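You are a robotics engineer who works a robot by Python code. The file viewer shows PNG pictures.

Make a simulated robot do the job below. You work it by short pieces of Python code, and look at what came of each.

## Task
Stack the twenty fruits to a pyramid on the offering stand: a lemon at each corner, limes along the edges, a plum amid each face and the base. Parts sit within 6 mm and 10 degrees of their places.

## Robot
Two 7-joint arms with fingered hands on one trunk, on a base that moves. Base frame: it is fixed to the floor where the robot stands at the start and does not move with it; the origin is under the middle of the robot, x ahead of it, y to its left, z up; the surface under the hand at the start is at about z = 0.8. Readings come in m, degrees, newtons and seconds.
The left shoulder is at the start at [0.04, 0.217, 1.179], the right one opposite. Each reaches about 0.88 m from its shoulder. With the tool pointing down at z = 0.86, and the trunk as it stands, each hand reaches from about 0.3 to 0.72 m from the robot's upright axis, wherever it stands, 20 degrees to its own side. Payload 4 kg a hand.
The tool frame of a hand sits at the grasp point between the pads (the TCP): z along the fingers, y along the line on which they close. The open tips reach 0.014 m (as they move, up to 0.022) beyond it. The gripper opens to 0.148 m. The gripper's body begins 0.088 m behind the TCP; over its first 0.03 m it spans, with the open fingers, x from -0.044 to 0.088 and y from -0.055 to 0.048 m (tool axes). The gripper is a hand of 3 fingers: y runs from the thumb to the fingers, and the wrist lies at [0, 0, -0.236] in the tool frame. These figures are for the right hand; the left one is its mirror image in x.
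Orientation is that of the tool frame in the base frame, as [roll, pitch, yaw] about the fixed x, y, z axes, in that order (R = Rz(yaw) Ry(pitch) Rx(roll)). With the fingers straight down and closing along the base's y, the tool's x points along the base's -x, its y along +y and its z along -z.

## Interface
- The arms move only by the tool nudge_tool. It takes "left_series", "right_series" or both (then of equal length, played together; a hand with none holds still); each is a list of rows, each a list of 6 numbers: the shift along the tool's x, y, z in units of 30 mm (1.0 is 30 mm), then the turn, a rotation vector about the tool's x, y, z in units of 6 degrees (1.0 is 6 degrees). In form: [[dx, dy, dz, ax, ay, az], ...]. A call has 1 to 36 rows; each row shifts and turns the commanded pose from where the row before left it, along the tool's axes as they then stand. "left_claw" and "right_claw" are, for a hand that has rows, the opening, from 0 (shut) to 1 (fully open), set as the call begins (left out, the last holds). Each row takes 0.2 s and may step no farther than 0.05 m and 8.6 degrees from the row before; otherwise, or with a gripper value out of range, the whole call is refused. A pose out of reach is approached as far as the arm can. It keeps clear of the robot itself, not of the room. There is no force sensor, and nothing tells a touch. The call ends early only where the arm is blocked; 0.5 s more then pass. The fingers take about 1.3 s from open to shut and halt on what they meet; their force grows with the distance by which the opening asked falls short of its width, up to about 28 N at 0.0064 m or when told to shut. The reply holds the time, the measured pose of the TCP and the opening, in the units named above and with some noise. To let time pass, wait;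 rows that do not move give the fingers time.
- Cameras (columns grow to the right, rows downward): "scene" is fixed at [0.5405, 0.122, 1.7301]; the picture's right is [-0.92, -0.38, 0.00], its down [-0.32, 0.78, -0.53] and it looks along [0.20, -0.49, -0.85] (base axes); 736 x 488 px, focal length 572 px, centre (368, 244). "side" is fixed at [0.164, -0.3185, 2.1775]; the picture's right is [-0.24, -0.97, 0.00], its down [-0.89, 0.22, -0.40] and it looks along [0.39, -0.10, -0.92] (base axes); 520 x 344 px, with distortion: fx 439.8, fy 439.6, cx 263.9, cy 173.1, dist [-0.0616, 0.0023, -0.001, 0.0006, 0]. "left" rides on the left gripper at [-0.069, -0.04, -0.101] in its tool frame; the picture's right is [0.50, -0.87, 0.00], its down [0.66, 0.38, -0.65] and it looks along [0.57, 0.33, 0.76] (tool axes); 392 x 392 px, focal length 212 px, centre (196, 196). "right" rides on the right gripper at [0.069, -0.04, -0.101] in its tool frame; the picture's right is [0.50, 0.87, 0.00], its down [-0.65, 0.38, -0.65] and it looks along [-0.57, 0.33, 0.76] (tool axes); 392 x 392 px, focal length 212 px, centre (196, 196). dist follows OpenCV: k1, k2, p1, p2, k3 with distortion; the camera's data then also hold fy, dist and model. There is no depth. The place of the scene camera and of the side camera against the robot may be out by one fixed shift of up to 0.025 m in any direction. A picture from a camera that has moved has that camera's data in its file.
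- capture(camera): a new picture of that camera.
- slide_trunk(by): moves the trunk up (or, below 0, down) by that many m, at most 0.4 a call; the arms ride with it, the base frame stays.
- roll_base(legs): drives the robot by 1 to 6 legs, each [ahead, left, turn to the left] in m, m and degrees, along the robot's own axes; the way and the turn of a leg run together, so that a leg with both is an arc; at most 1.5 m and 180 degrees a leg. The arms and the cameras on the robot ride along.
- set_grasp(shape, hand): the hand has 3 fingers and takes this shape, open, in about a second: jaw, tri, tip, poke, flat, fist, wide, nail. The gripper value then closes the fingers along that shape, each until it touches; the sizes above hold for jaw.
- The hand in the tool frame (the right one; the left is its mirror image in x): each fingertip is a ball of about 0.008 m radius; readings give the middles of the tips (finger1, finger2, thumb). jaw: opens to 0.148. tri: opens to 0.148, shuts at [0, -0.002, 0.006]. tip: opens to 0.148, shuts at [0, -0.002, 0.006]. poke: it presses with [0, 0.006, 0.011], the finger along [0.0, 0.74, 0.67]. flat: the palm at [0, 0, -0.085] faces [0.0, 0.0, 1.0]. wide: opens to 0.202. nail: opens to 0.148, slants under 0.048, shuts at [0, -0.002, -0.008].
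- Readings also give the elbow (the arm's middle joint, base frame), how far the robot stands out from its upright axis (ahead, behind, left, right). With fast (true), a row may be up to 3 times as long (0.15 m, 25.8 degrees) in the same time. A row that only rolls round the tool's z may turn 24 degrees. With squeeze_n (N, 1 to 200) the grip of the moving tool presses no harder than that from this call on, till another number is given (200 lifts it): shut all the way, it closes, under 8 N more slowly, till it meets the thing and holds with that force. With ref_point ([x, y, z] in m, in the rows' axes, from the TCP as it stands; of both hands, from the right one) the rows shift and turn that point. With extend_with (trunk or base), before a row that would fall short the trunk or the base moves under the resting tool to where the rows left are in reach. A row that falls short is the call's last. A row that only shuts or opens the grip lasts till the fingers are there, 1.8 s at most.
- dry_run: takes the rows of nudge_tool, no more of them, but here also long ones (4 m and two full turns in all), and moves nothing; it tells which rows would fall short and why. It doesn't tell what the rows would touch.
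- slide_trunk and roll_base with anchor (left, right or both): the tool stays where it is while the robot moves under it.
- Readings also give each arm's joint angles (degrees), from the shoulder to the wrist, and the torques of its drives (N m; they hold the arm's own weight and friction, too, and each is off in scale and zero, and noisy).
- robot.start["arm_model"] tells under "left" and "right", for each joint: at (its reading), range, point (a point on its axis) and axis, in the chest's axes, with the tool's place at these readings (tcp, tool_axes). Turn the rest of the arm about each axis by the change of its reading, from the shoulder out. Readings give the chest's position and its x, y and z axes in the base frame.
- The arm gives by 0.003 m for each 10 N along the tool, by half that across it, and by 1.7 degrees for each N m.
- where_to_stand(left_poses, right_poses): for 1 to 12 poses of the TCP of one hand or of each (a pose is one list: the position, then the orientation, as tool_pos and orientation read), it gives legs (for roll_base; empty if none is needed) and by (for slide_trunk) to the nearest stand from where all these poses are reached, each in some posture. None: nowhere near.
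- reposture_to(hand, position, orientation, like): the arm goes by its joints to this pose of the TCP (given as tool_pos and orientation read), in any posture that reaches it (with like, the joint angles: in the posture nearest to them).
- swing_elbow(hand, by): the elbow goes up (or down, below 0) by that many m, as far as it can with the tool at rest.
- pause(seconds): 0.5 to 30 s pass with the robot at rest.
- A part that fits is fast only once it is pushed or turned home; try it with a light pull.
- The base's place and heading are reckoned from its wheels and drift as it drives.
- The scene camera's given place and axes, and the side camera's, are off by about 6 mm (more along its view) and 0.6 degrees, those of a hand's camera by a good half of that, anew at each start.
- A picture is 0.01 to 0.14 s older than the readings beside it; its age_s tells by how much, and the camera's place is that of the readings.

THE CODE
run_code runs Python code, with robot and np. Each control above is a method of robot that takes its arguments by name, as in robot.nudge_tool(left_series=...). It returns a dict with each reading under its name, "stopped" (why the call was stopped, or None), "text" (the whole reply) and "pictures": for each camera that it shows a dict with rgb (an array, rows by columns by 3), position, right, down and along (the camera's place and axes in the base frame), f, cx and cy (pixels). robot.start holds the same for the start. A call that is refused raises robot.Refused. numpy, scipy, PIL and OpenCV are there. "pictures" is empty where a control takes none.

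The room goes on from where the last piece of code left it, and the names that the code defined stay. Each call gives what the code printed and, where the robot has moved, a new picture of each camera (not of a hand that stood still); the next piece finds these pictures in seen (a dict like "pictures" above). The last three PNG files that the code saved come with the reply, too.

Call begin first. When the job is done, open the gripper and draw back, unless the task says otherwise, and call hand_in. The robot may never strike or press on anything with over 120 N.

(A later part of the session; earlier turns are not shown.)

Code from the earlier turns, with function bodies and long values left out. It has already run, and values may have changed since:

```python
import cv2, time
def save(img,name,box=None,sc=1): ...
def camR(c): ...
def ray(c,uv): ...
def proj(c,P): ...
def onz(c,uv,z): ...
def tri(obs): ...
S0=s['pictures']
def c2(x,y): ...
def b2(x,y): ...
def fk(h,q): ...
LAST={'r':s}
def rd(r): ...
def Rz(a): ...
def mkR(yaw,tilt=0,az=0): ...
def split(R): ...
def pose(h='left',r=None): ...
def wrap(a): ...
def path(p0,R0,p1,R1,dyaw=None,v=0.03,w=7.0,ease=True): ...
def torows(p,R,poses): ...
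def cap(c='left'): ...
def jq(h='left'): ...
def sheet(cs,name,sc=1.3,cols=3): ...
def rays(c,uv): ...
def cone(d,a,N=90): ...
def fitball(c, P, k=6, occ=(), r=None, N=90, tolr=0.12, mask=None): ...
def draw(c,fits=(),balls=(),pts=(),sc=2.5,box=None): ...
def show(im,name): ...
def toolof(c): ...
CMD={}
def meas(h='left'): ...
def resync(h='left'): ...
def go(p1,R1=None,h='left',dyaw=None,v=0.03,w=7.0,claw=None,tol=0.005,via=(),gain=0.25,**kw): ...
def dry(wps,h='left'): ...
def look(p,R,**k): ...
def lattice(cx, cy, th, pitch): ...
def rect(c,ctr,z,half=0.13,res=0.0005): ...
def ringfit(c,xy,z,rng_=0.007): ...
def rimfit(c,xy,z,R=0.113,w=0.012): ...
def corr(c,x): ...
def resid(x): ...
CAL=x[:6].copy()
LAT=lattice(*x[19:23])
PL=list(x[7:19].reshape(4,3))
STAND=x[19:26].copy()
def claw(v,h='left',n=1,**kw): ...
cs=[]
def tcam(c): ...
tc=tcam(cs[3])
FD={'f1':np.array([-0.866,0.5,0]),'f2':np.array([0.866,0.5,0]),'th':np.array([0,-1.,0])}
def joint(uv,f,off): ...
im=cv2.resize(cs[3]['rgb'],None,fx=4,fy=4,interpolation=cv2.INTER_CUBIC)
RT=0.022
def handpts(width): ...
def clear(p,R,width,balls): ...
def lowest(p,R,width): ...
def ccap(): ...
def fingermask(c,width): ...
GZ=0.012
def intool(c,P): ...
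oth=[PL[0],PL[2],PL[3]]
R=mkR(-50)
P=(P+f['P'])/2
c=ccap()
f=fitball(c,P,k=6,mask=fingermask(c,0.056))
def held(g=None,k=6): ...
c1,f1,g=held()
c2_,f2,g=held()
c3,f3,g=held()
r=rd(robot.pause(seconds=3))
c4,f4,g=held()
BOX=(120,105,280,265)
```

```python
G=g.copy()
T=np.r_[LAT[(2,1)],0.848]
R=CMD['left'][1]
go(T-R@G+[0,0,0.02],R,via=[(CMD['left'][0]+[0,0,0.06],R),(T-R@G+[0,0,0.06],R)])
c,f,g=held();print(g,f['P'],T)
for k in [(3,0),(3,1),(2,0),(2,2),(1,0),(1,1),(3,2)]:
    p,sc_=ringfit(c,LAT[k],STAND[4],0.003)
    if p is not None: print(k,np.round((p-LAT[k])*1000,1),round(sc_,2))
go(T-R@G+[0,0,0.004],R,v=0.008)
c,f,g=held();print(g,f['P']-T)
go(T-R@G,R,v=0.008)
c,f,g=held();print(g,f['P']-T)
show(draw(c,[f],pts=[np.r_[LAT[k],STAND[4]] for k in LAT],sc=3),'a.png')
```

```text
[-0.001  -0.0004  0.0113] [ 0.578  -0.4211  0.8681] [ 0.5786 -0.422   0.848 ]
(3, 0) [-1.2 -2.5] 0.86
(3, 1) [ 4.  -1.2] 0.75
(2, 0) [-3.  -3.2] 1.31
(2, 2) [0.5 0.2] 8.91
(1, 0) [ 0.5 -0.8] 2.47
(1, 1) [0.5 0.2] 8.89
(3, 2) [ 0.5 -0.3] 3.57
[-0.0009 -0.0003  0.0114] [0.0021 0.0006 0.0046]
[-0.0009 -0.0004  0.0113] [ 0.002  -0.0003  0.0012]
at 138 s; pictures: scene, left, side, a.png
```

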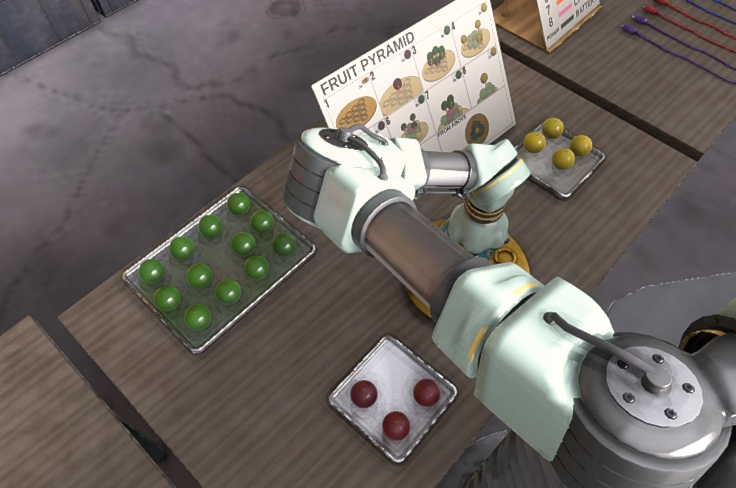

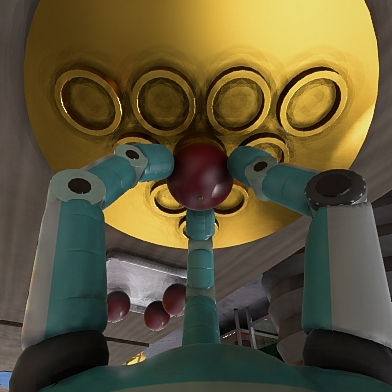

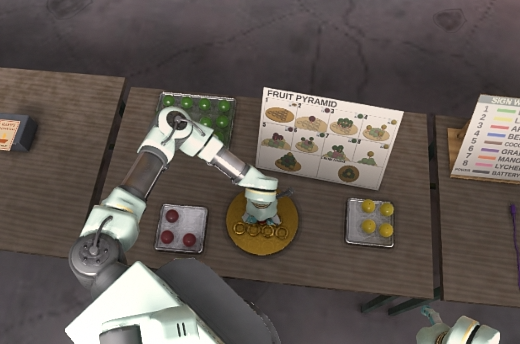

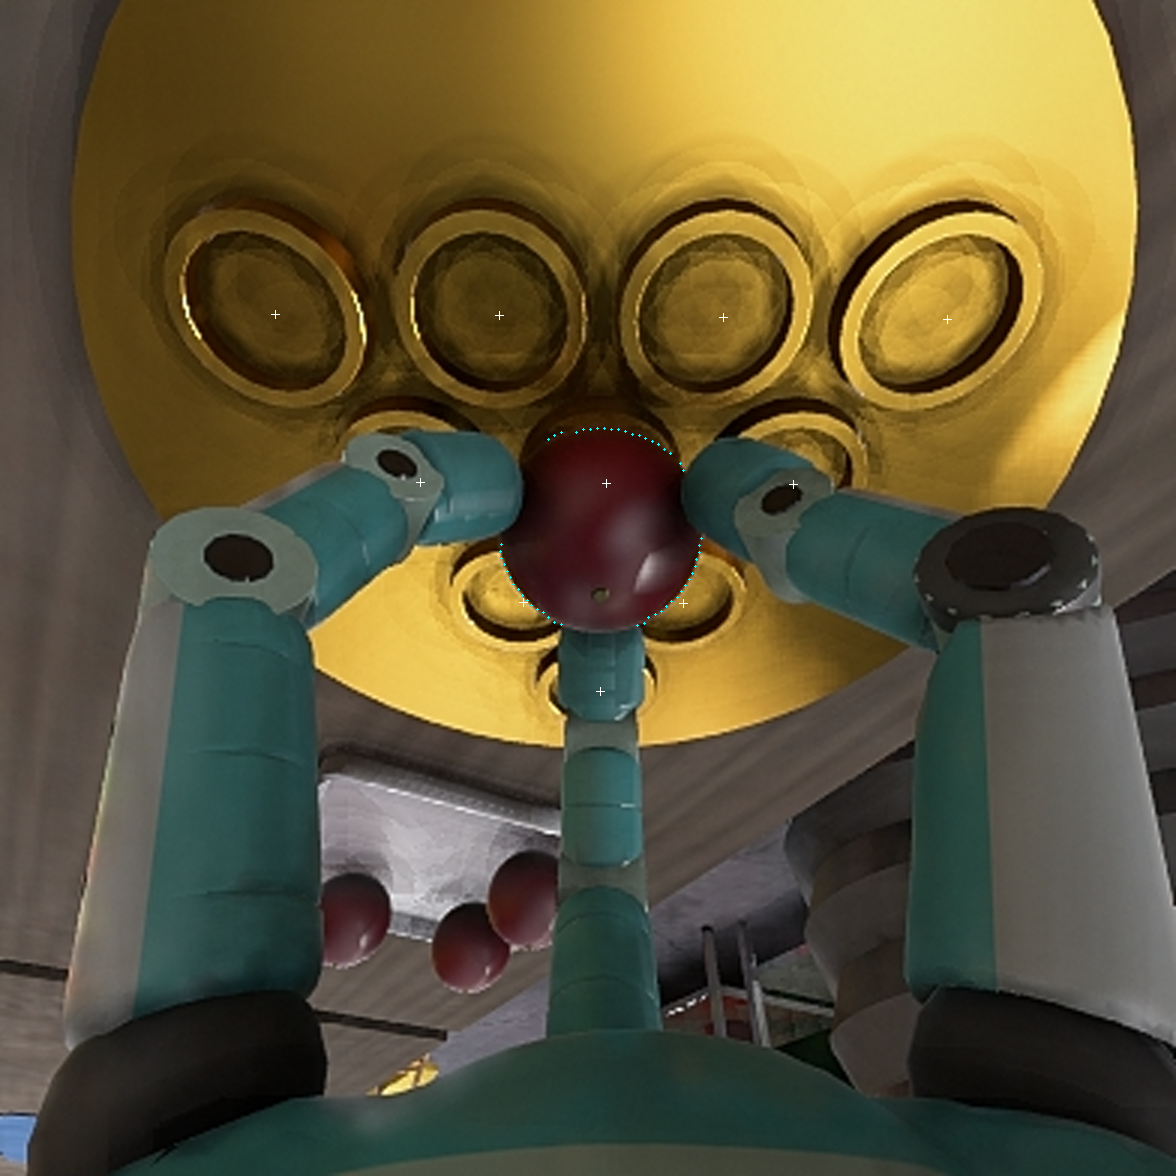

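```python
def held(g=None,k=6):
    c=ccap();g=np.array([0,0,GZ]) if g is None else g
    f=fitball(c,c['tp']+c['tR']@g,k=k,mask=fingermask(c,0.041),tolr=0.06)
    if f is None: return c,None,None
    g0=intool(c,f['P']);d=c['tR'].T@f['d'];t=-(g0[:2]@d[:2])/(d[:2]@d[:2])
    f['slide']=t
    return c,f,g0+d*t*(0.7 if abs(t)<0.004 else 0)
def shift(d,**k):
    p,R=CMD['left'];return go(p+d,R,v=0.006,gain=0,**k)
for it in range(3):
    c,f,g=held();e=c['tp']+c['tR']@g-T;print(g,e)
    if np.linalg.norm(e[:2])<0.0008 and abs(e[2])<0.0008: break
    shift(-e*0.8)
r=claw(0.34);r=rd(robot.pause(seconds=0.5));print(r['left_gripper_width'],r['left_fingertips'])
c1=ccap();f1=fitball(c1,T,mask=fingermask(c1,0.05));print(f1['P'],f1['n'])
go(CMD['left'][0]+[0,0,0.05],v=0.012)
c2_=ccap();f2=fitball(c2_,T,mask=fingermask(c2_,0.05));print(f2['P'],f2['n'])
sheet([draw(c1,[f1],sc=2),draw(c2_,[f2],sc=2)],'a.png',1,2)
```

```text
[-0.0003 -0.      0.0122] [0.0019 0.0004 0.0003]
[-0.0003 -0.      0.0122] [-0.0008 -0.0004 -0.0015]
[-0.0003 -0.      0.0123] [-0.001   0.0005  0.0006]
0.0512 [[-0.0281, 0.0161, 0.0042], [0.0287, 0.0174, 0.006], [0.0004, -0.0335, 0.0058]]
[ 0.5798 -0.4227  0.8458] 78
[ 0.5787 -0.4224  0.8465] 77
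at 144 s; pictures: scene, left, side, a.png
```

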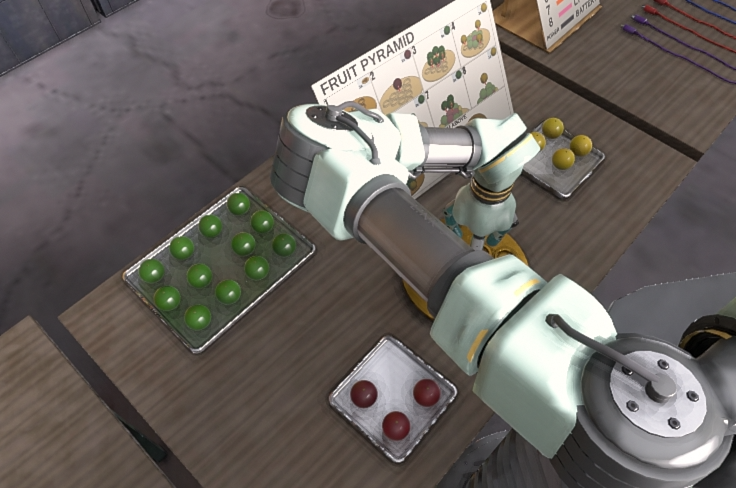

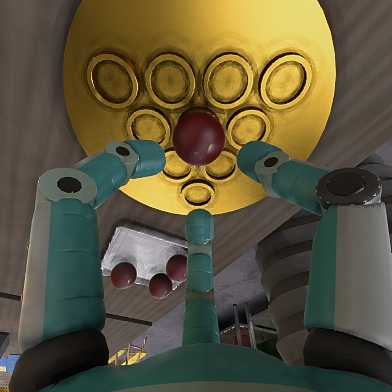

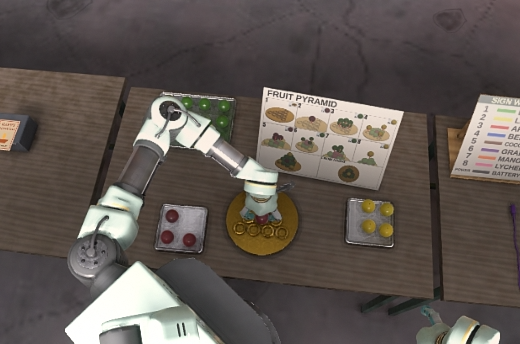

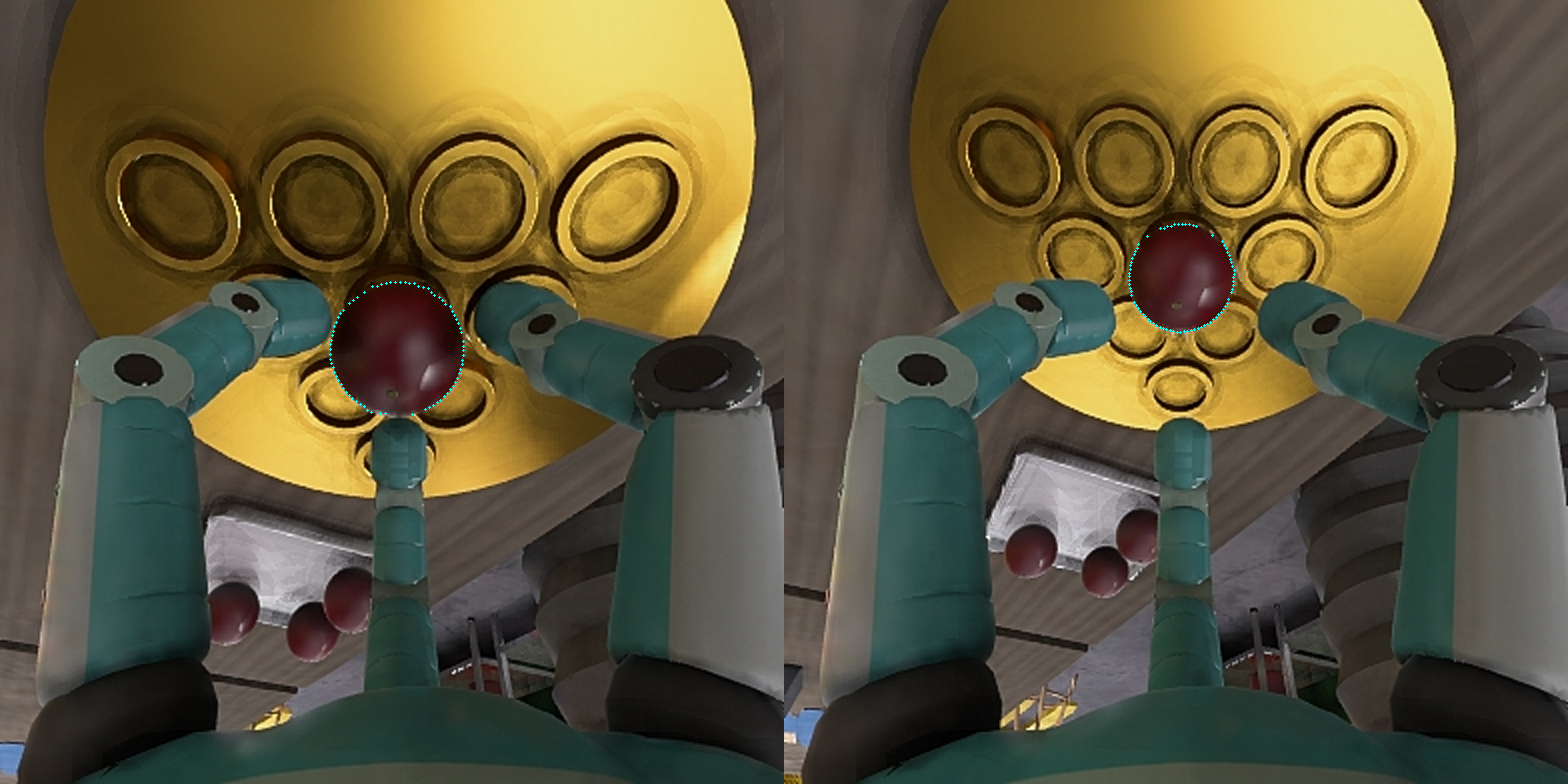

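```python
Z0=0.8462;PIT=STAND[3]
def nb(angs): return [np.array([PIT*np.cos(np.radians(a)),PIT*np.sin(np.radians(a)),0]) for a in angs]
for name,angs in (('1',[0]),('2',[-30,30]),('3',[-60,0,60])):
    print('case',name)
    for gz in (0.012,0.0145):
      for tilt in (0,15,20,25,30,35):
        o=[]
        for w in (0.040,0.047):
            b=max((clear(np.array([0,0,0.001])-mkR(y,tilt,0)@[0,0,gz],mkR(y,tilt,0),w,nb(angs)),y) for y in range(30,151,10))
            o.append((round(b[0]*1000,1),b[1]))
        R=mkR(90,tilt,0);print('  gz',gz,'tilt',tilt,o,'lowest',round(lowest(-R@[0,0,gz],R,0.056)*1000,1))
LM0=[(152,271),(182,248),(210,226),(239,204),(167,298),(199,276),(243,244),(262,222),(198,317),(228,292),(257,268),(284,245)]
scn=dict(S0['scene'])
def scfit(c,P): 
    f=fitball(c,P,k=3,tolr=0.12,N=48); return None if f is None else c['position']+f['d']*(P[2]-c['position'][2])/f['d'][2]
PLs=[scfit(scn,onz(scn,uv,0.834)) for uv in [(364,394),(391,363),(396,426),(427,392)]]
print(np.array(PLs)-np.array(PL))
LMs=[scfit(scn,onz(scn,uv,0.834)) for uv in LM0];print(np.array(LMs))
```

```text
case 1
  gz 0.012 tilt 0 [(np.float64(8.5), 150), (np.float64(9.2), 150)] lowest -2.0
  gz 0.012 tilt 15 [(np.float64(11.2), 150), (np.float64(12.0), 150)] lowest -7.1
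  gz 0.012 tilt 20 [(np.float64(12.3), 150), (np.float64(13.1), 150)] lowest -8.8
  gz 0.012 tilt 25 [(np.float64(13.5), 150), (np.float64(14.3), 150)] lowest -10.6
  gz 0.012 tilt 30 [(np.float64(14.6), 150), (np.float64(15.5), 150)] lowest -12.3
  gz 0.012 tilt 35 [(np.float64(15.8), 150), (np.float64(16.8), 150)] lowest -14.1
  gz 0.0145 tilt 0 [(np.float64(9.1), 150), (np.float64(9.8), 150)] lowest 0.5
  gz 0.0145 tilt 15 [(np.float64(12.5), 150), (np.float64(13.2), 150)] lowest -4.7
  gz 0.0145 tilt 20 [(np.float64(13.7), 150), (np.float64(14.5), 150)] lowest -6.5
  gz 0.0145 tilt 25 [(np.float64(15.0), 150), (np.float64(15.8), 150)] lowest -8.3
  gz 0.0145 tilt 30 [(np.float64(16.3), 150), (np.float64(17.2), 150)] lowest -10.2
  gz 0.0145 tilt 35 [(np.float64(17.7), 150), (np.float64(18.6), 150)] lowest -12.0
case 2
  gz 0.012 tilt 0 [(np.float64(-6.0), 150), (np.float64(-7.1), 150)] lowest -2.0
  gz 0.012 tilt 15 [(np.float64(-1.6), 90), (np.float64(-2.3), 90)] lowest -7.1
  gz 0.012 tilt 20 [(np.float64(0.3), 90), (np.float64(-0.3), 90)] lowest -8.8
  gz 0.012 tilt 25 [(np.float64(2.2), 90), (np.float64(1.8), 90)] lowest -10.6
  gz 0.012 tilt 30 [(np.float64(4.2), 90), (np.float64(4.0), 90)] lowest -12.3
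  gz 0.012 tilt 35 [(np.float64(6.3), 90), (np.float64(6.3), 90)] lowest -14.1
  gz 0.0145 tilt 0 [(np.float64(-5.0), 150), (np.float64(-6.1), 150)] lowest 0.5
  gz 0.0145 tilt 15 [(np.float64(0.0), 90), (np.float64(-0.6), 90)] lowest -4.7
  gz 0.0145 tilt 20 [(np.float64(2.0), 90), (np.float64(1.5), 90)] lowest -6.5
  gz 0.0145 tilt 25 [(np.float64(4.1), 90), (np.float64(3.7), 90)] lowest -8.3
  gz 0.0145 tilt 30 [(np.float64(6.2), 90), (np.float64(6.0), 90)] lowest -10.2
  gz 0.0145 tilt 35 [(np.float64(8.3), 90), (np.float64(8.3), 90)] lowest -12.0
case 3
  gz 0.012 tilt 0 [(np.float64(-6.0), 120), (np.float64(-7.1), 120)] lowest -2.0
  gz 0.012 tilt 15 [(np.float64(-4.3), 120), (np.float64(-5.3), 120)] lowest -7.1
  gz 0.012 tilt 20 [(np.float64(-2.2), 70), (np.float64(-3.2), 70)] lowest -8.8
  gz 0.012 tilt 25 [(np.float64(0.1), 70), (np.float64(-0.6), 70)] lowest -10.6
  gz 0.012 tilt 30 [(np.float64(1.0), 80), (np.float64(0.4), 110)] lowest -12.3
  gz 0.012 tilt 35 [(np.float64(3.6), 100), (np.float64(3.1), 100)] lowest -14.1
  gz 0.0145 tilt 0 [(np.float64(-5.0), 120), (np.float64(-6.1), 120)] lowest 0.5
  gz 0.0145 tilt 15 [(np.float64(-2.5), 110), (np.float64(-3.6), 70)] lowest -4.7
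  gz 0.0145 tilt 20 [(np.float64(-0.1), 70), (np.float64(-1.0), 70)] lowest -6.5
  gz 0.0145 tilt 25 [(np.float64(2.0), 110), (np.float64(1.6), 70)] lowest -8.3
  gz 0.0145 tilt 30 [(np.float64(3.4), 100), (np.float64(2.7), 80)] lowest -10.2
  gz 0.0145 tilt 35 [(np.float64(6.0), 100), (np.float64(5.6), 100)] lowest -12.0
[[-0.0045  0.0072  0.0077]
 [-0.0049  0.0069  0.0077]
 [-0.0049  0.0077  0.0077]
 [-0.0051  0.0073  0.0079]]
[[ 1.0936 -0.1981  0.834 ]
 [ 1.0696 -0.2607  0.834 ]
 [ 1.046  -0.3226  0.834 ]
 [ 1.022  -0.3881  0.834 ]
 [ 1.0355 -0.1611  0.834 ]
 [ 1.0078 -0.2221  0.834 ]
 [ 0.9678 -0.311   0.834 ]
 [ 0.959  -0.3683  0.834 ]
 [ 0.9676 -0.1509  0.834 ]
 [ 0.9437 -0.2133  0.834 ]
 [ 0.9216 -0.276   0.834 ]
 [ 0.8973 -0.3378  0.834 ]]
at 144 s; pictures: none, as the robot has not moved
```

```python
LM=[np.r_[p[:2]+[0.005,-0.007],0.8262] for p in LMs]
def survey(c,balls,extra=(),width=0.056,k=6,minn=40):
    m=fingermask(c,width);out=[]
    for i,P in enumerate(balls):
        f=None
        if P is not None:
            v=P-c['position'];u=proj(c,P)[0]
            if v@c['along']>0.05 and 15<u[0]<377 and 15<u[1]<330:
                f=fitball(c,P,k=k,occ=[(Q,RT) for Q in list(balls)+list(extra) if Q is not None and Q is not P],mask=m,tolr=0.08)
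                if f and f['n']<minn: f=None
        out.append(f)
    return out
def atz(c,f,z): return c['position']+f['d']*(z-c['position'][2])/f['d'][2]
VIA=np.array([0.72,-0.28,0.95])
W=[(VIA,mkR(-50,20,-20)),([0.96,-0.25,0.93],mkR(-30,30,-20))]
print(dry(W))
go(*W[1],via=W[:1],claw=0.38)
rd(robot.pause(seconds=0.5))
c=ccap();fs=survey(c,LM)
for P,f in zip(LM,fs):
    if f: print(f['n'],f['P']-P,atz(c,f,0.8262)-P)
    else: print(None)
show(draw(c,fs,sc=3),'a.png');print(jq(),LAST['r']['left_elbow'])
```

```text
every row is in reach
left fingertips at the last pose, as now bent (base frame): [[0.991, -0.249, 0.942], [0.949, -0.222, 0.913], [0.947, -0.279, 0.923]]
52 [-0.0027  0.0044 -0.0023] [-0.0042  0.0034  0.    ]
81 [ 0.0003  0.005  -0.0062] [-0.0031  0.004   0.    ]
63 [-0.0015  0.0038 -0.0008] [-0.0018  0.0038  0.    ]
None
44 [ 0.0001  0.0041 -0.004 ] [-0.0015  0.0017  0.    ]
88 [-0.0005  0.0049 -0.0057] [-0.002  0.003  0.   ]
90 [-0.0007  0.0032 -0.0041] [-0.0011  0.0035  0.    ]
83 [-0.0005  0.0029 -0.0028] [-0.0006  0.0038  0.    ]
62 [-0.0007  0.0041 -0.0033] [-0.0011  0.002   0.    ]
90 [-0.0004  0.0041 -0.0042] [-0.0004  0.0026  0.    ]
None
90 [-0.0005  0.003  -0.002 ] [-0.      0.0034  0.    ]
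[84.9, 70.7, -120.5, 91.8, -144.8, 52.5, -29.1] [0.7818, 0.0104, 1.2972]
at 149 s; pictures: scene, left, side, a.png
```

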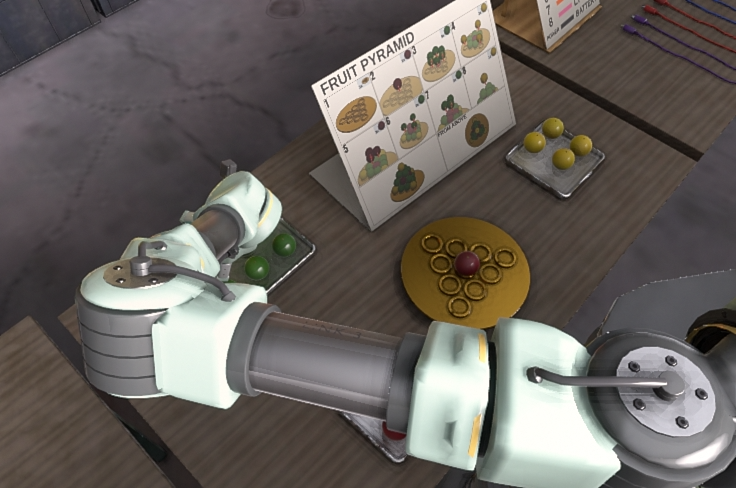

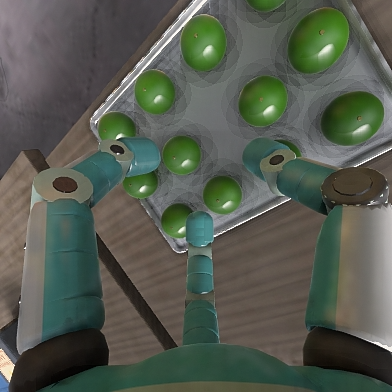

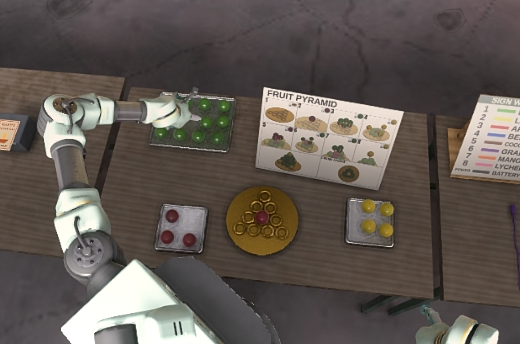

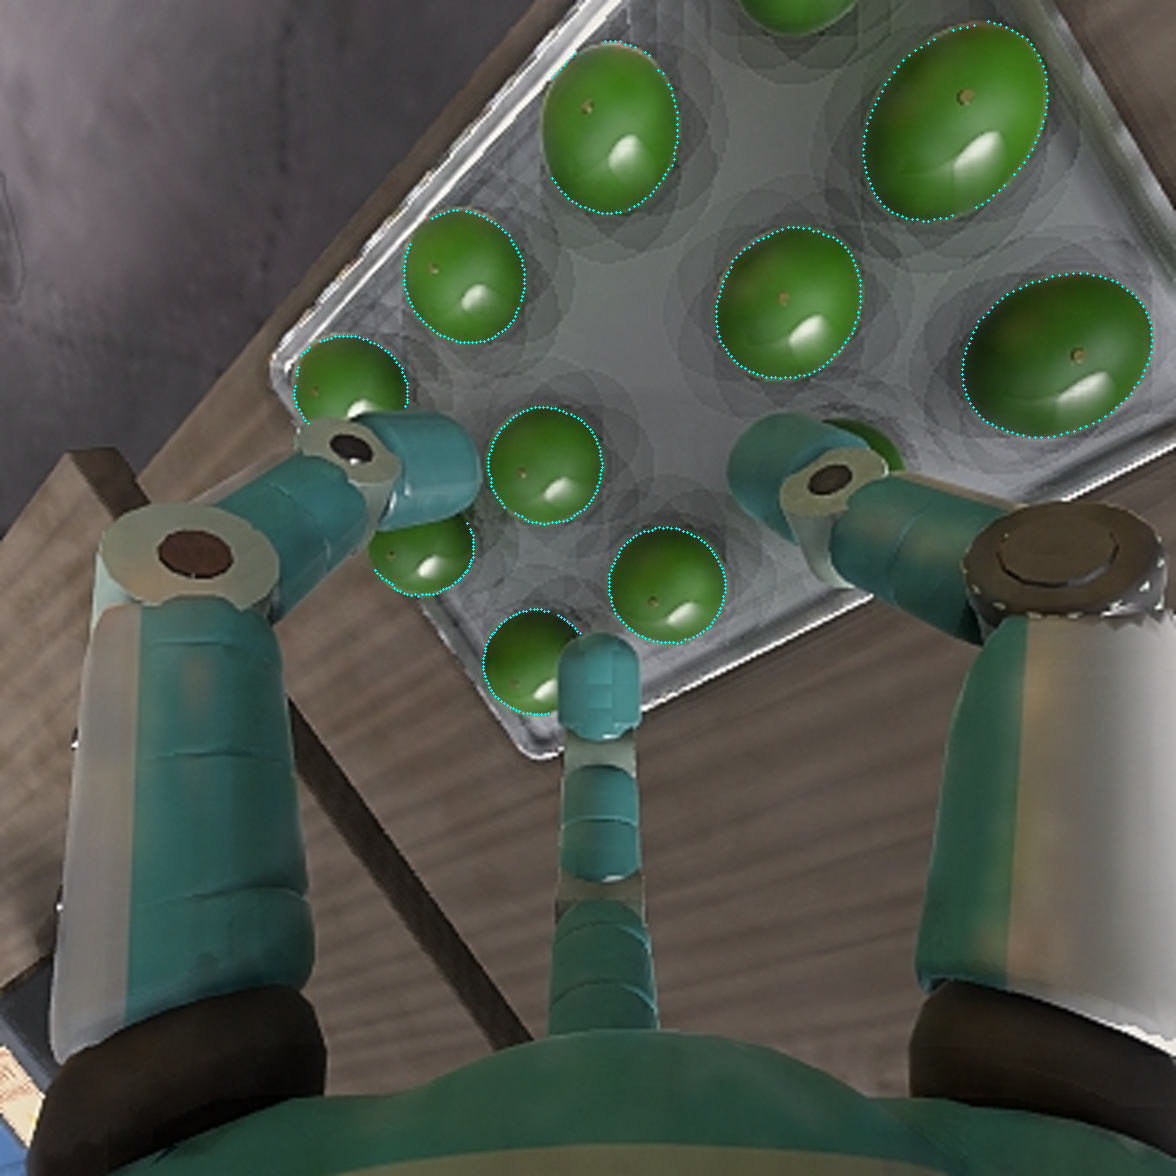

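```python
ZT=0.8262
dl=np.mean([atz(c,f,ZT)-P for P,f in zip(LM,fs) if f],0)
LM=[atz(c,f,ZT) if f else P+dl for P,f in zip(LM,fs)]
OFF=np.array([0.0048,-0.0072,-0.0078])
def rimpts(uvs,off):
    C=[onz(scn,uv,0.824)+off for uv in uvs];o=[]
    for a,b in zip(C,C[1:]+C[:1]): o+=list(np.linspace(a,b,60))
    o=np.array(o);o[:,2]=0.814;return o
RIMS={'lime':rimpts([(123,276),(239,187),(316,248),(196,354)],OFF+dl),'plum':rimpts([(387,335),(459,392),(399,463),(328,403)],OFF)}
CB=np.array([0.7654,-0.4405,0.8154])+OFF;CR=np.array([0.582,-0.8159,0.8169])+OFF;CT=np.array([0.8967,-0.5013,1.0831])+OFF
CARD=np.array([CB+(CR-CB)*a+(CT-CB)*b for a in np.linspace(0,1,30) for b in np.linspace(0,1,22)])
BODY=np.array([[0,0,-0.115,0.058],[0,0,-0.18,0.05],[0,0,-0.236,0.07],[-0.072,-0.04,-0.12,0.025]])
def cardclear(p,R,width=0.056):
    H=np.vstack([handpts(width)[::4],BODY]);Q=p+H[:,:3]@R.T
    return (np.linalg.norm(Q[:,None]-CARD[None],axis=2)-H[:,3:4]).min()
def rimclear(p,R,width,rim):
    H=handpts(width)[[0,5,9,20,25,29,40,45,49]];Q=p+H[:,:3]@R.T
    return (np.linalg.norm(Q[:,None]-rim[None],axis=2)-H[:,3:4]-0.002).min()
def shoulder():
    r=LAST['r'];return np.array(r['chest position'])+np.array(r['chest axes']).T@[0.0352,0.2183,0.0006]
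def reach(p,R): return np.linalg.norm(p-0.236*R[:,2]-shoulder())
print(shoulder())
GZ=0.0145
def slots():
    S={(0,)+k:np.r_[v,Z0] for k,v in LAT.items()}
    for L in (1,2,3):
        for i in range(4-L):
            for j in range(i+1):
                m=np.mean([S[(L-1,i,j)],S[(L-1,i+1,j)],S[(L-1,i+1,j+1)]],0);S[(L,i,j)]=m+[0,0,np.sqrt((2*RT)**2-PIT**2/3)]
    return S
SL=slots();DONE=[(0,2,1)]
def plan(P,oth,key,rim,tilts=(30,),top=5,wo=0.055,azp=range(-180,180,10),yawlim=(-140,120),rmax=0.622):
    T=SL[key];nbs=[SL[k] for k in DONE];res=[];g=np.array([0,0,GZ])
    for tilt in tilts:
        for rel in range(-180,180,10):
            A=[];B=[]
            for az in range(-180,180,5):
                yaw=wrap(az+rel)
                if not yawlim[0]<=yaw<=yawlim[1]: continue
                R=mkR(yaw,tilt,az);p=T+[0,0,0.001]-R@g
                if not 0.30<reach(p+[0,0,0.05],R) or reach(p,R)>rmax: continue
                cl=min(clear(p,R,0.040,nbs),clear(p,R,0.048,nbs))
                if cl>0.001: B.append((min(cl,0.012),yaw,az,p,R))
            B=[b for b in sorted(B,key=lambda b:-b[0]+abs(b[1])*2e-6)[:6] if cardclear(b[3]+[0,0,0.0],b[4])>0.025]
            if not B: continue
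            for az in azp:
                yaw=wrap(az+rel)
                if not yawlim[0]<=yaw<=yawlim[1]: continue
                R=mkR(yaw,tilt,az);p=P-R@g
                if not 0.30<reach(p+[0,0,0.06],R) or reach(p,R)>rmax: continue
                cl=min(clear(p,R,wo,oth),rimclear(p,R,wo,rim)+0.002)
                if cl>0.002 and cardclear(p,R)>0.025: A.append((min(cl,0.009),yaw,az,reach(p,R)))
            if not A: continue
            a=max(A,key=lambda a:a[0]-abs(a[1]-B[0][1])*4e-6-max(0,a[3]-0.59)*0.05);b=B[0]
            res.append((b[0]+0.4*a[0]-abs(a[1]-b[1])*4e-6-(abs(a[1])+abs(b[1]))*2e-6,dict(tilt=tilt,rel=rel,ya=int(a[1]),aa=a[2],ca=round(a[0]*1000,1),ra=round(a[3],3),yb=int(b[1]),ab=b[2],cb=round(b[0]*1000,1))))
    res.sort(key=lambda r:-r[0]);return [r[1] for r in res[:top]]
t0=time.time()
for o in plan(LM[11],LM[:11],(0,2,2),RIMS['lime'],tilts=(20,)): print(o)
print(time.time()-t0)
```

```text
[ 0.4201 -0.0487  1.3259]
{'tilt': 20, 'rel': 10, 'ya': -40, 'aa': -50, 'ca': 9.0, 'ra': np.float64(0.551), 'yb': 95, 'ab': 85, 'cb': 12.0}
{'tilt': 20, 'rel': 0, 'ya': -40, 'aa': -40, 'ca': 9.0, 'ra': np.float64(0.547), 'yb': 100, 'ab': 100, 'cb': 12.0}
{'tilt': 20, 'rel': 20, 'ya': -40, 'aa': -60, 'ca': 9.0, 'ra': np.float64(0.557), 'yb': 100, 'ab': 80, 'cb': 12.0}
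{'tilt': 20, 'rel': 30, 'ya': -40, 'aa': -70, 'ca': 9.0, 'ra': np.float64(0.566), 'yb': 100, 'ab': 70, 'cb': 12.0}
{'tilt': 20, 'rel': 40, 'ya': -40, 'aa': -80, 'ca': np.float64(8.7), 'ra': np.float64(0.576), 'yb': 100, 'ab': 60, 'cb': 12.0}
7.3679773807525635
at 149 s; pictures: none, as the robot has not moved
```

```python
def cur_yaw(): return split(CMD['left'][1])[1]
def wp(p,yaw,tilt,az,prev): return (np.array(p,float),mkR(yaw,tilt,az),yaw-prev)
def travel(pts,**k):
    # pts: (p,yaw,tilt,az); yaw is never wrapped through 180
    W=[];y=cur_yaw()
    for p,yaw,tilt,az in pts: W.append(wp(p,yaw,tilt,az,y));y=yaw
    t=dry(W)
    if not t.startswith('every row'): raise RuntimeError(t)
    return go(W[-1][0],W[-1][1],dyaw=W[-1][2],via=W[:-1],**k)
LOG=[]
def pick(P,oth,yaw,tilt,az,via=(),wo=0.055,sq=7):
    R=mkR(yaw,tilt,az);g=np.array([0,0,GZ]);up=np.array([0,0,1.])*0.5-R[:,2]*0.5
    travel(list(via)+[(P-R@g+up*0.045,yaw,tilt,az)],claw=(wo+0.001)/0.148)
    t=dry([(P-R@g,R)])
    if not t.startswith('every row'): raise RuntimeError(t)
    c=ccap();f=survey(c,[P],oth,wo,k=8)[0]
    if f is None: show(draw(c,balls=[P]),'a.png');raise RuntimeError('ball not found')
    P1=atz(c,f,ZT);print('hover',(P1-P)*1000,f['n'],'dz by size',round((f['P'][2]-ZT)*1000,1))
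    if np.linalg.norm(P1-P)>0.007: show(draw(c,[f],balls=[P]),'a.png');raise RuntimeError('ball moved')
    go(P1-R@g+up*0.008,R,v=0.012)
    c2=ccap();f2=survey(c2,[P1],oth,wo,k=6)[0]
    if f2: P1=0.5*P1+0.5*atz(c2,f2,ZT)
    go(P1-R@g,R,v=0.006)
    for it in range(3):
        c3=ccap();f3=survey(c3,[P1],oth,wo,k=5)[0]
        Pm=atz(c3,f3,ZT) if f3 else P1;e=intool(c3,Pm)-g
        if np.linalg.norm(e[:2])<0.0013 and abs(e[2])<0.001 or it==2: break
        shift(R@e*0.8)
    print('before close',e*1000,it)
    r=claw(0.0,squeeze_n=sq);rd(robot.pause(seconds=0.5))
    go(CMD['left'][0]+up*0.015,v=0.006)
    c4,f4,g4=held();w=LAST['r']['left_gripper_width']
    print('held',None if g4 is None else g4*1000,w,f4 and round(f4['slide']*1000,1))
    LOG[:]=[draw(c3,[f3],sc=2),draw(c4,[f4],sc=2)];sheet(LOG,'a.png',1,2)
    if g4 is None or not 0.036<w<0.046 or np.linalg.norm(g4-g)>0.004: raise RuntimeError('bad grip')
    go(CMD['left'][0]+[0,0,0.06],v=0.015)
    return g4
def others(L,i): return [Q for j,Q in enumerate(L) if j!=i and Q is not None]
i=11
for az in range(-80,31,10):
    R=mkR(az-30,30,az);p=LM[i]-R@[0,0,GZ];print(az,round(clear(p,R,0.055,others(LM,i)),4),round(rimclear(p,R,0.055,RIMS['lime']),4),round(cardclear(p,R),3),round(reach(p,R),3))
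```

```text
-80 -0.0062 0.0016 0.126 0.566
-70 -0.0128 0.0018 0.113 0.551
-60 -0.0159 0.0023 0.1 0.538
-50 -0.0131 0.0038 0.089 0.529
-40 -0.0065 0.0063 0.077 0.524
-30 0.0009 0.005 0.068 0.522
-20 0.008 0.0024 0.059 0.525
-10 0.0145 0.0009 0.053 0.531
0 0.0211 0.0004 0.05 0.541
10 0.024 0.0003 0.052 0.555
20 0.0233 0.0002 0.054 0.57
30 0.0236 0.0004 0.045 0.588
at 149 s; pictures: none, as the robot has not moved
```

```python
cA=ccap()
travel([([0.90,-0.31,0.90],-50,30,-20)]);rd(robot.pause(seconds=0.5));cB=ccap()
travel([([0.91,-0.30,0.885],-130,25,-20)]);rd(robot.pause(seconds=0.5));cC=ccap()
def dots(c,pts,sc=2):
    im=draw(c,sc=sc)
    for P in pts:
        if (P-c['position'])@c['along']<0.03: continue
        u=proj(c,P)[0]
        if abs(u).max()<1000: cv2.circle(im,(int(u[0]*sc),int(u[1]*sc)),1,(255,0,0),-1)
    return im
sheet([dots(c,RIMS['lime'],2) for c in (cB,cC)],'a.png',1,2)
for c in (cB,cC):
    fs=survey(c,LM);print([None if f is None else np.round((atz(c,f,ZT)-P)[:2]*1000,1).tolist() for P,f in zip(LM,fs)])
for i in (6,7,10,11):
    ob=[(c,f['cuv']) for c in (cA,cB,cC) for f in [survey(c,LM)[i]] if f]
    if len(ob)>1: print(i,len(ob),tri(ob))
```

```text
[None, None, [-4.1, 0.4], [-3.5, 1.6], [-3.5, 0.6], None, [-3.1, 0.5], [-3.4, 1.0], [-3.2, 0.6], [-3.0, 0.6], [-2.4, 1.2], [-2.4, -0.1]]
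[[-3.0, -0.8], [-3.6, -0.2], [-4.3, 0.6], None, [-3.1, -0.8], [-3.7, -1.1], [-2.0, -0.2], [-3.2, 0.7], None, None, [-3.3, 0.3], [-3.3, 0.6]]
6 3 (array([ 0.9709, -0.3142,  0.8248]), [np.float64(0.0010375722013550547), np.float64(0.0015166837103224224), np.float64(0.0005917706404238558)])
7 3 (array([ 0.9626, -0.3714,  0.8239]), [np.float64(0.0012176116239435305), np.float64(0.001548494001068673), np.float64(0.0003923938538995882)])
10 2 (array([ 0.9226, -0.279 ,  0.8257]), [np.float64(0.0005124669362366966), np.float64(0.0005124669362366889)])
11 3 (array([ 0.9011, -0.3415,  0.8233]), [np.float64(0.0007359492640434504), np.float64(0.0007740607125437726), np.float64(0.00019553477898373472)])
at 156 s; pictures: scene, left, side, a.png
```

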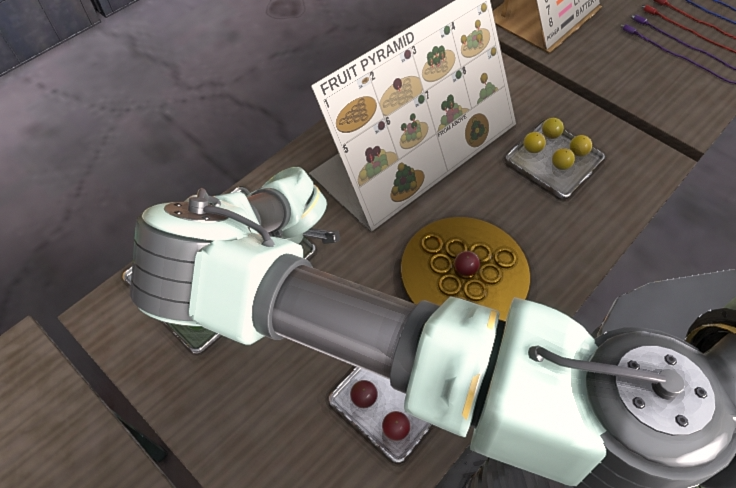

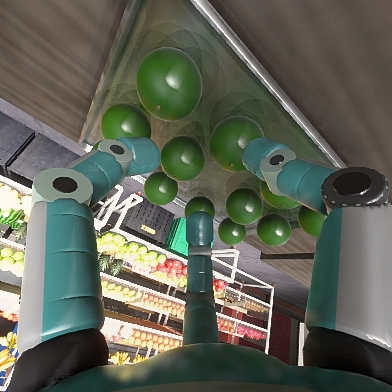

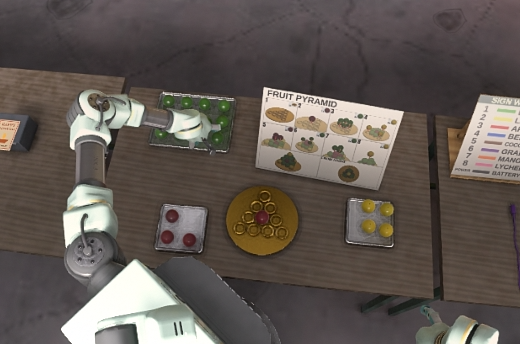

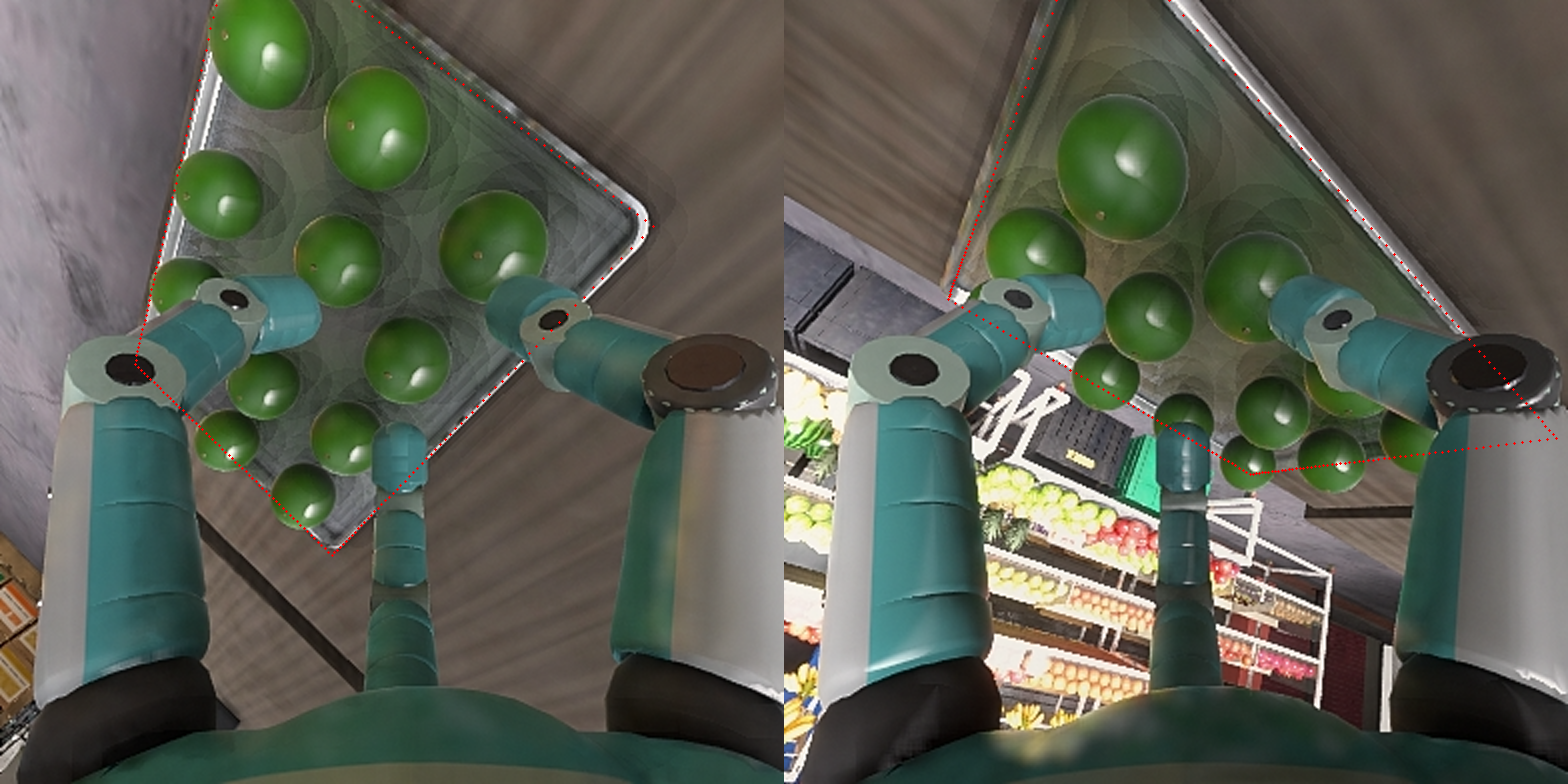

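```python
def delta(c,balls,z=None):
    fs=survey(c,balls);d=np.array([atz(c,f,P[2])-P for P,f in zip(balls,fs) if f])
    # full shift of the scene in this picture, from directions only
    A=np.zeros((3,3));b=np.zeros(3)
    for P,f in zip(balls,fs):
        if f: M=np.eye(3)-np.outer(f['d'],f['d']);A+=M;b+=M@(c['position']-P)
    return np.median(d,0)[:2]*1000,np.linalg.solve(A,b)*1000,len(d)
for c in (cA,cB,cC): print(delta(c,LM))
for p,y in (([0.96,-0.25,0.93],-30),([0.96,-0.25,0.91],-30),([0.93,-0.28,0.91],-30),([0.90,-0.31,0.90],-50),([0.90,-0.31,0.92],-50),([0.99,-0.27,0.92],-50),([0.99,-0.27,0.90],-50)):
    travel([(p,y,30,-20)]);rd(robot.pause(seconds=0.5));c=ccap();r=LAST['r']
    pf,Rf,_,_=fk('left',jq());Rc=np.array(r['chest axes']).T
    print(p,delta(c,LM),'cam-cmd',(c['tp']-p)*1000,'tcp-cmd',(pose()[0]-p)*1000,'fk',(Rc@pf+r['chest position']-p)*1000,r['robot x, y, heading'])
```

```text
(array([ 0.0032, -0.01  ]), array([-0.0275,  0.0485, -0.1732]), 10)
(array([-3.1589,  0.5807]), array([-2.7027,  0.993 , -0.6533]), 10)
(array([-3.2954, -0.1537]), array([-1.8192,  0.1566, -0.9364]), 9)
[0.96, -0.25, 0.93] (array([-1.2755,  0.3521]), array([-1.1495,  0.4734, -0.5143]), 10) cam-cmd [1.3089 0.1715 0.3274] tcp-cmd [1.4 0.7 1.9] fk [0.132  2.9177 2.6489] [0.2129, -0.1327, -57.1]
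[0.96, -0.25, 0.91] (array([-1.8289,  0.9942]), array([-2.0108,  0.868 ,  0.6576]), 9) cam-cmd [-1.1807  1.2776  1.3614] tcp-cmd [-1.7  0.8  1.7] fk [-1.388   3.3575  2.4438] [0.2129, -0.1327, -57.1]
[0.93, -0.28, 0.91] (array([-2.4543,  0.36  ]), array([-2.3063,  0.555 , -0.711 ]), 9) cam-cmd [-1.6826  0.6709 -0.6546] tcp-cmd [-0.2  1.2  1.1] fk [-0.4326  3.6013  4.3994] [0.2129, -0.1327, -57.1]
[0.9, -0.31, 0.9] (array([-1.2654,  1.8491]), array([-2.0944,  1.1155,  1.3652]), 11) cam-cmd [-0.8668  0.1626  1.3967] tcp-cmd [ 1.1 -0.6  1.1] fk [-0.099   3.4236  3.4715] [0.2129, -0.1327, -57.1]
[0.9, -0.31, 0.92] (array([-1.4053,  0.9831]), array([-1.8582,  0.3097,  0.8694]), 10) cam-cmd [ 1.4871 -0.6938  1.0042] tcp-cmd [ 0.6 -1.   1.9] fk [1.3944 2.5115 4.4826] [0.2129, -0.1327, -57.1]
[0.99, -0.27, 0.92] (array([-1.1292, -0.5849]), array([-1.1364, -0.8537,  0.6062]), 9) cam-cmd [ 1.7208 -0.9359  0.8293] tcp-cmd [ 0.2 -0.2  2.6] fk [1.1519 2.9258 4.2474] [0.2129, -0.1327, -57.1]
[0.99, -0.27, 0.9] (array([-2.277,  1.127]), array([-2.4304,  0.8135,  0.6067]), 9) cam-cmd [-0.6304  0.039   0.8357] tcp-cmd [ 1.  -0.3  0.2] fk [-0.3666  1.5372  3.7258] [0.2129, -0.1327, -57.1]
at 170 s; pictures: scene, left, side
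```

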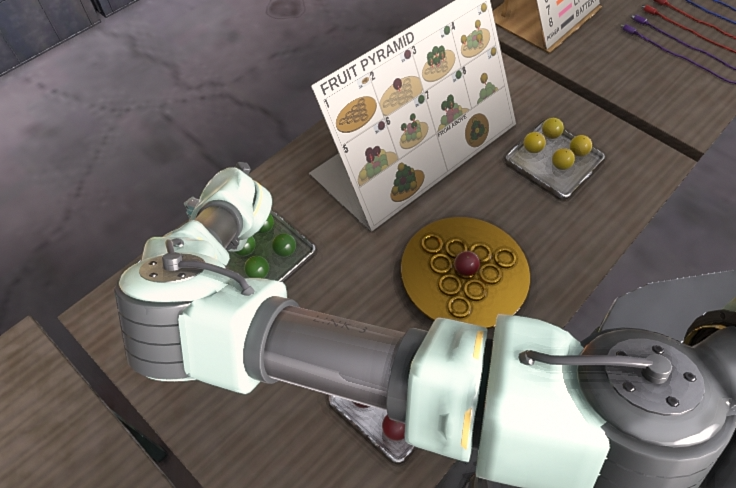

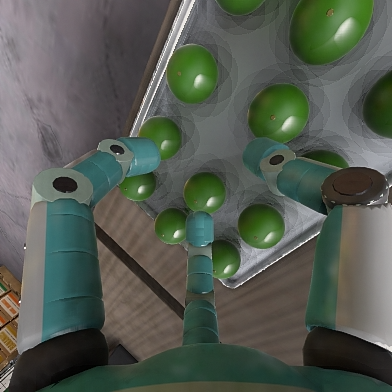

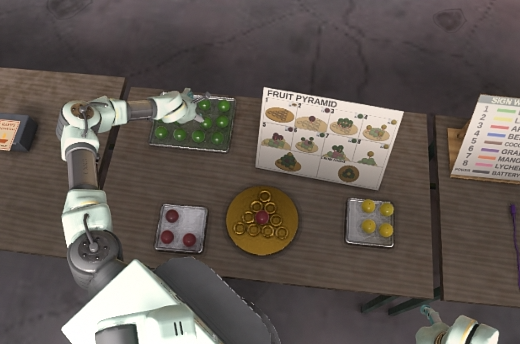

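```python
LM=[P+[-0.0019,0.0005,0] for P in LM]
RIMS['lime']=RIMS['lime']+[-0.0035,0.0,0]
op=plan(LM[11],others(LM,11),(0,2,2),RIMS['lime'],tilts=(22,),top=4)
for o in op: print(o)
o=op[0]
G=pick(LM[11],others(LM,11),o['ya'],o['tilt'],o['aa'],via=[([0.92,-0.31,0.92],o['ya'],o['tilt'],o['aa'])]);LM[11]=None
```

```text
{'tilt': 22, 'rel': -10, 'ya': -30, 'aa': -20, 'ca': 9.0, 'ra': np.float64(0.54), 'yb': 95, 'ab': 105, 'cb': 12.0}
{'tilt': 22, 'rel': 0, 'ya': -30, 'aa': -30, 'ca': np.float64(9.0), 'ra': np.float64(0.538), 'yb': 95, 'ab': 95, 'cb': 12.0}
{'tilt': 22, 'rel': 10, 'ya': -40, 'aa': -50, 'ca': 9.0, 'ra': np.float64(0.544), 'yb': 95, 'ab': 85, 'cb': 12.0}
{'tilt': 22, 'rel': 20, 'ya': -40, 'aa': -60, 'ca': 9.0, 'ra': np.float64(0.55), 'yb': 95, 'ab': 75, 'cb': 12.0}
hover [ 1.2734 -0.1164  0.    ] 86 dz by size -3.8
before close [0.7373 0.7884 0.57  ] 2
held [ 0.1131 -0.6361 16.4516] 0.0375 1.2
at 182 s; pictures: scene, left, side, a.png
```

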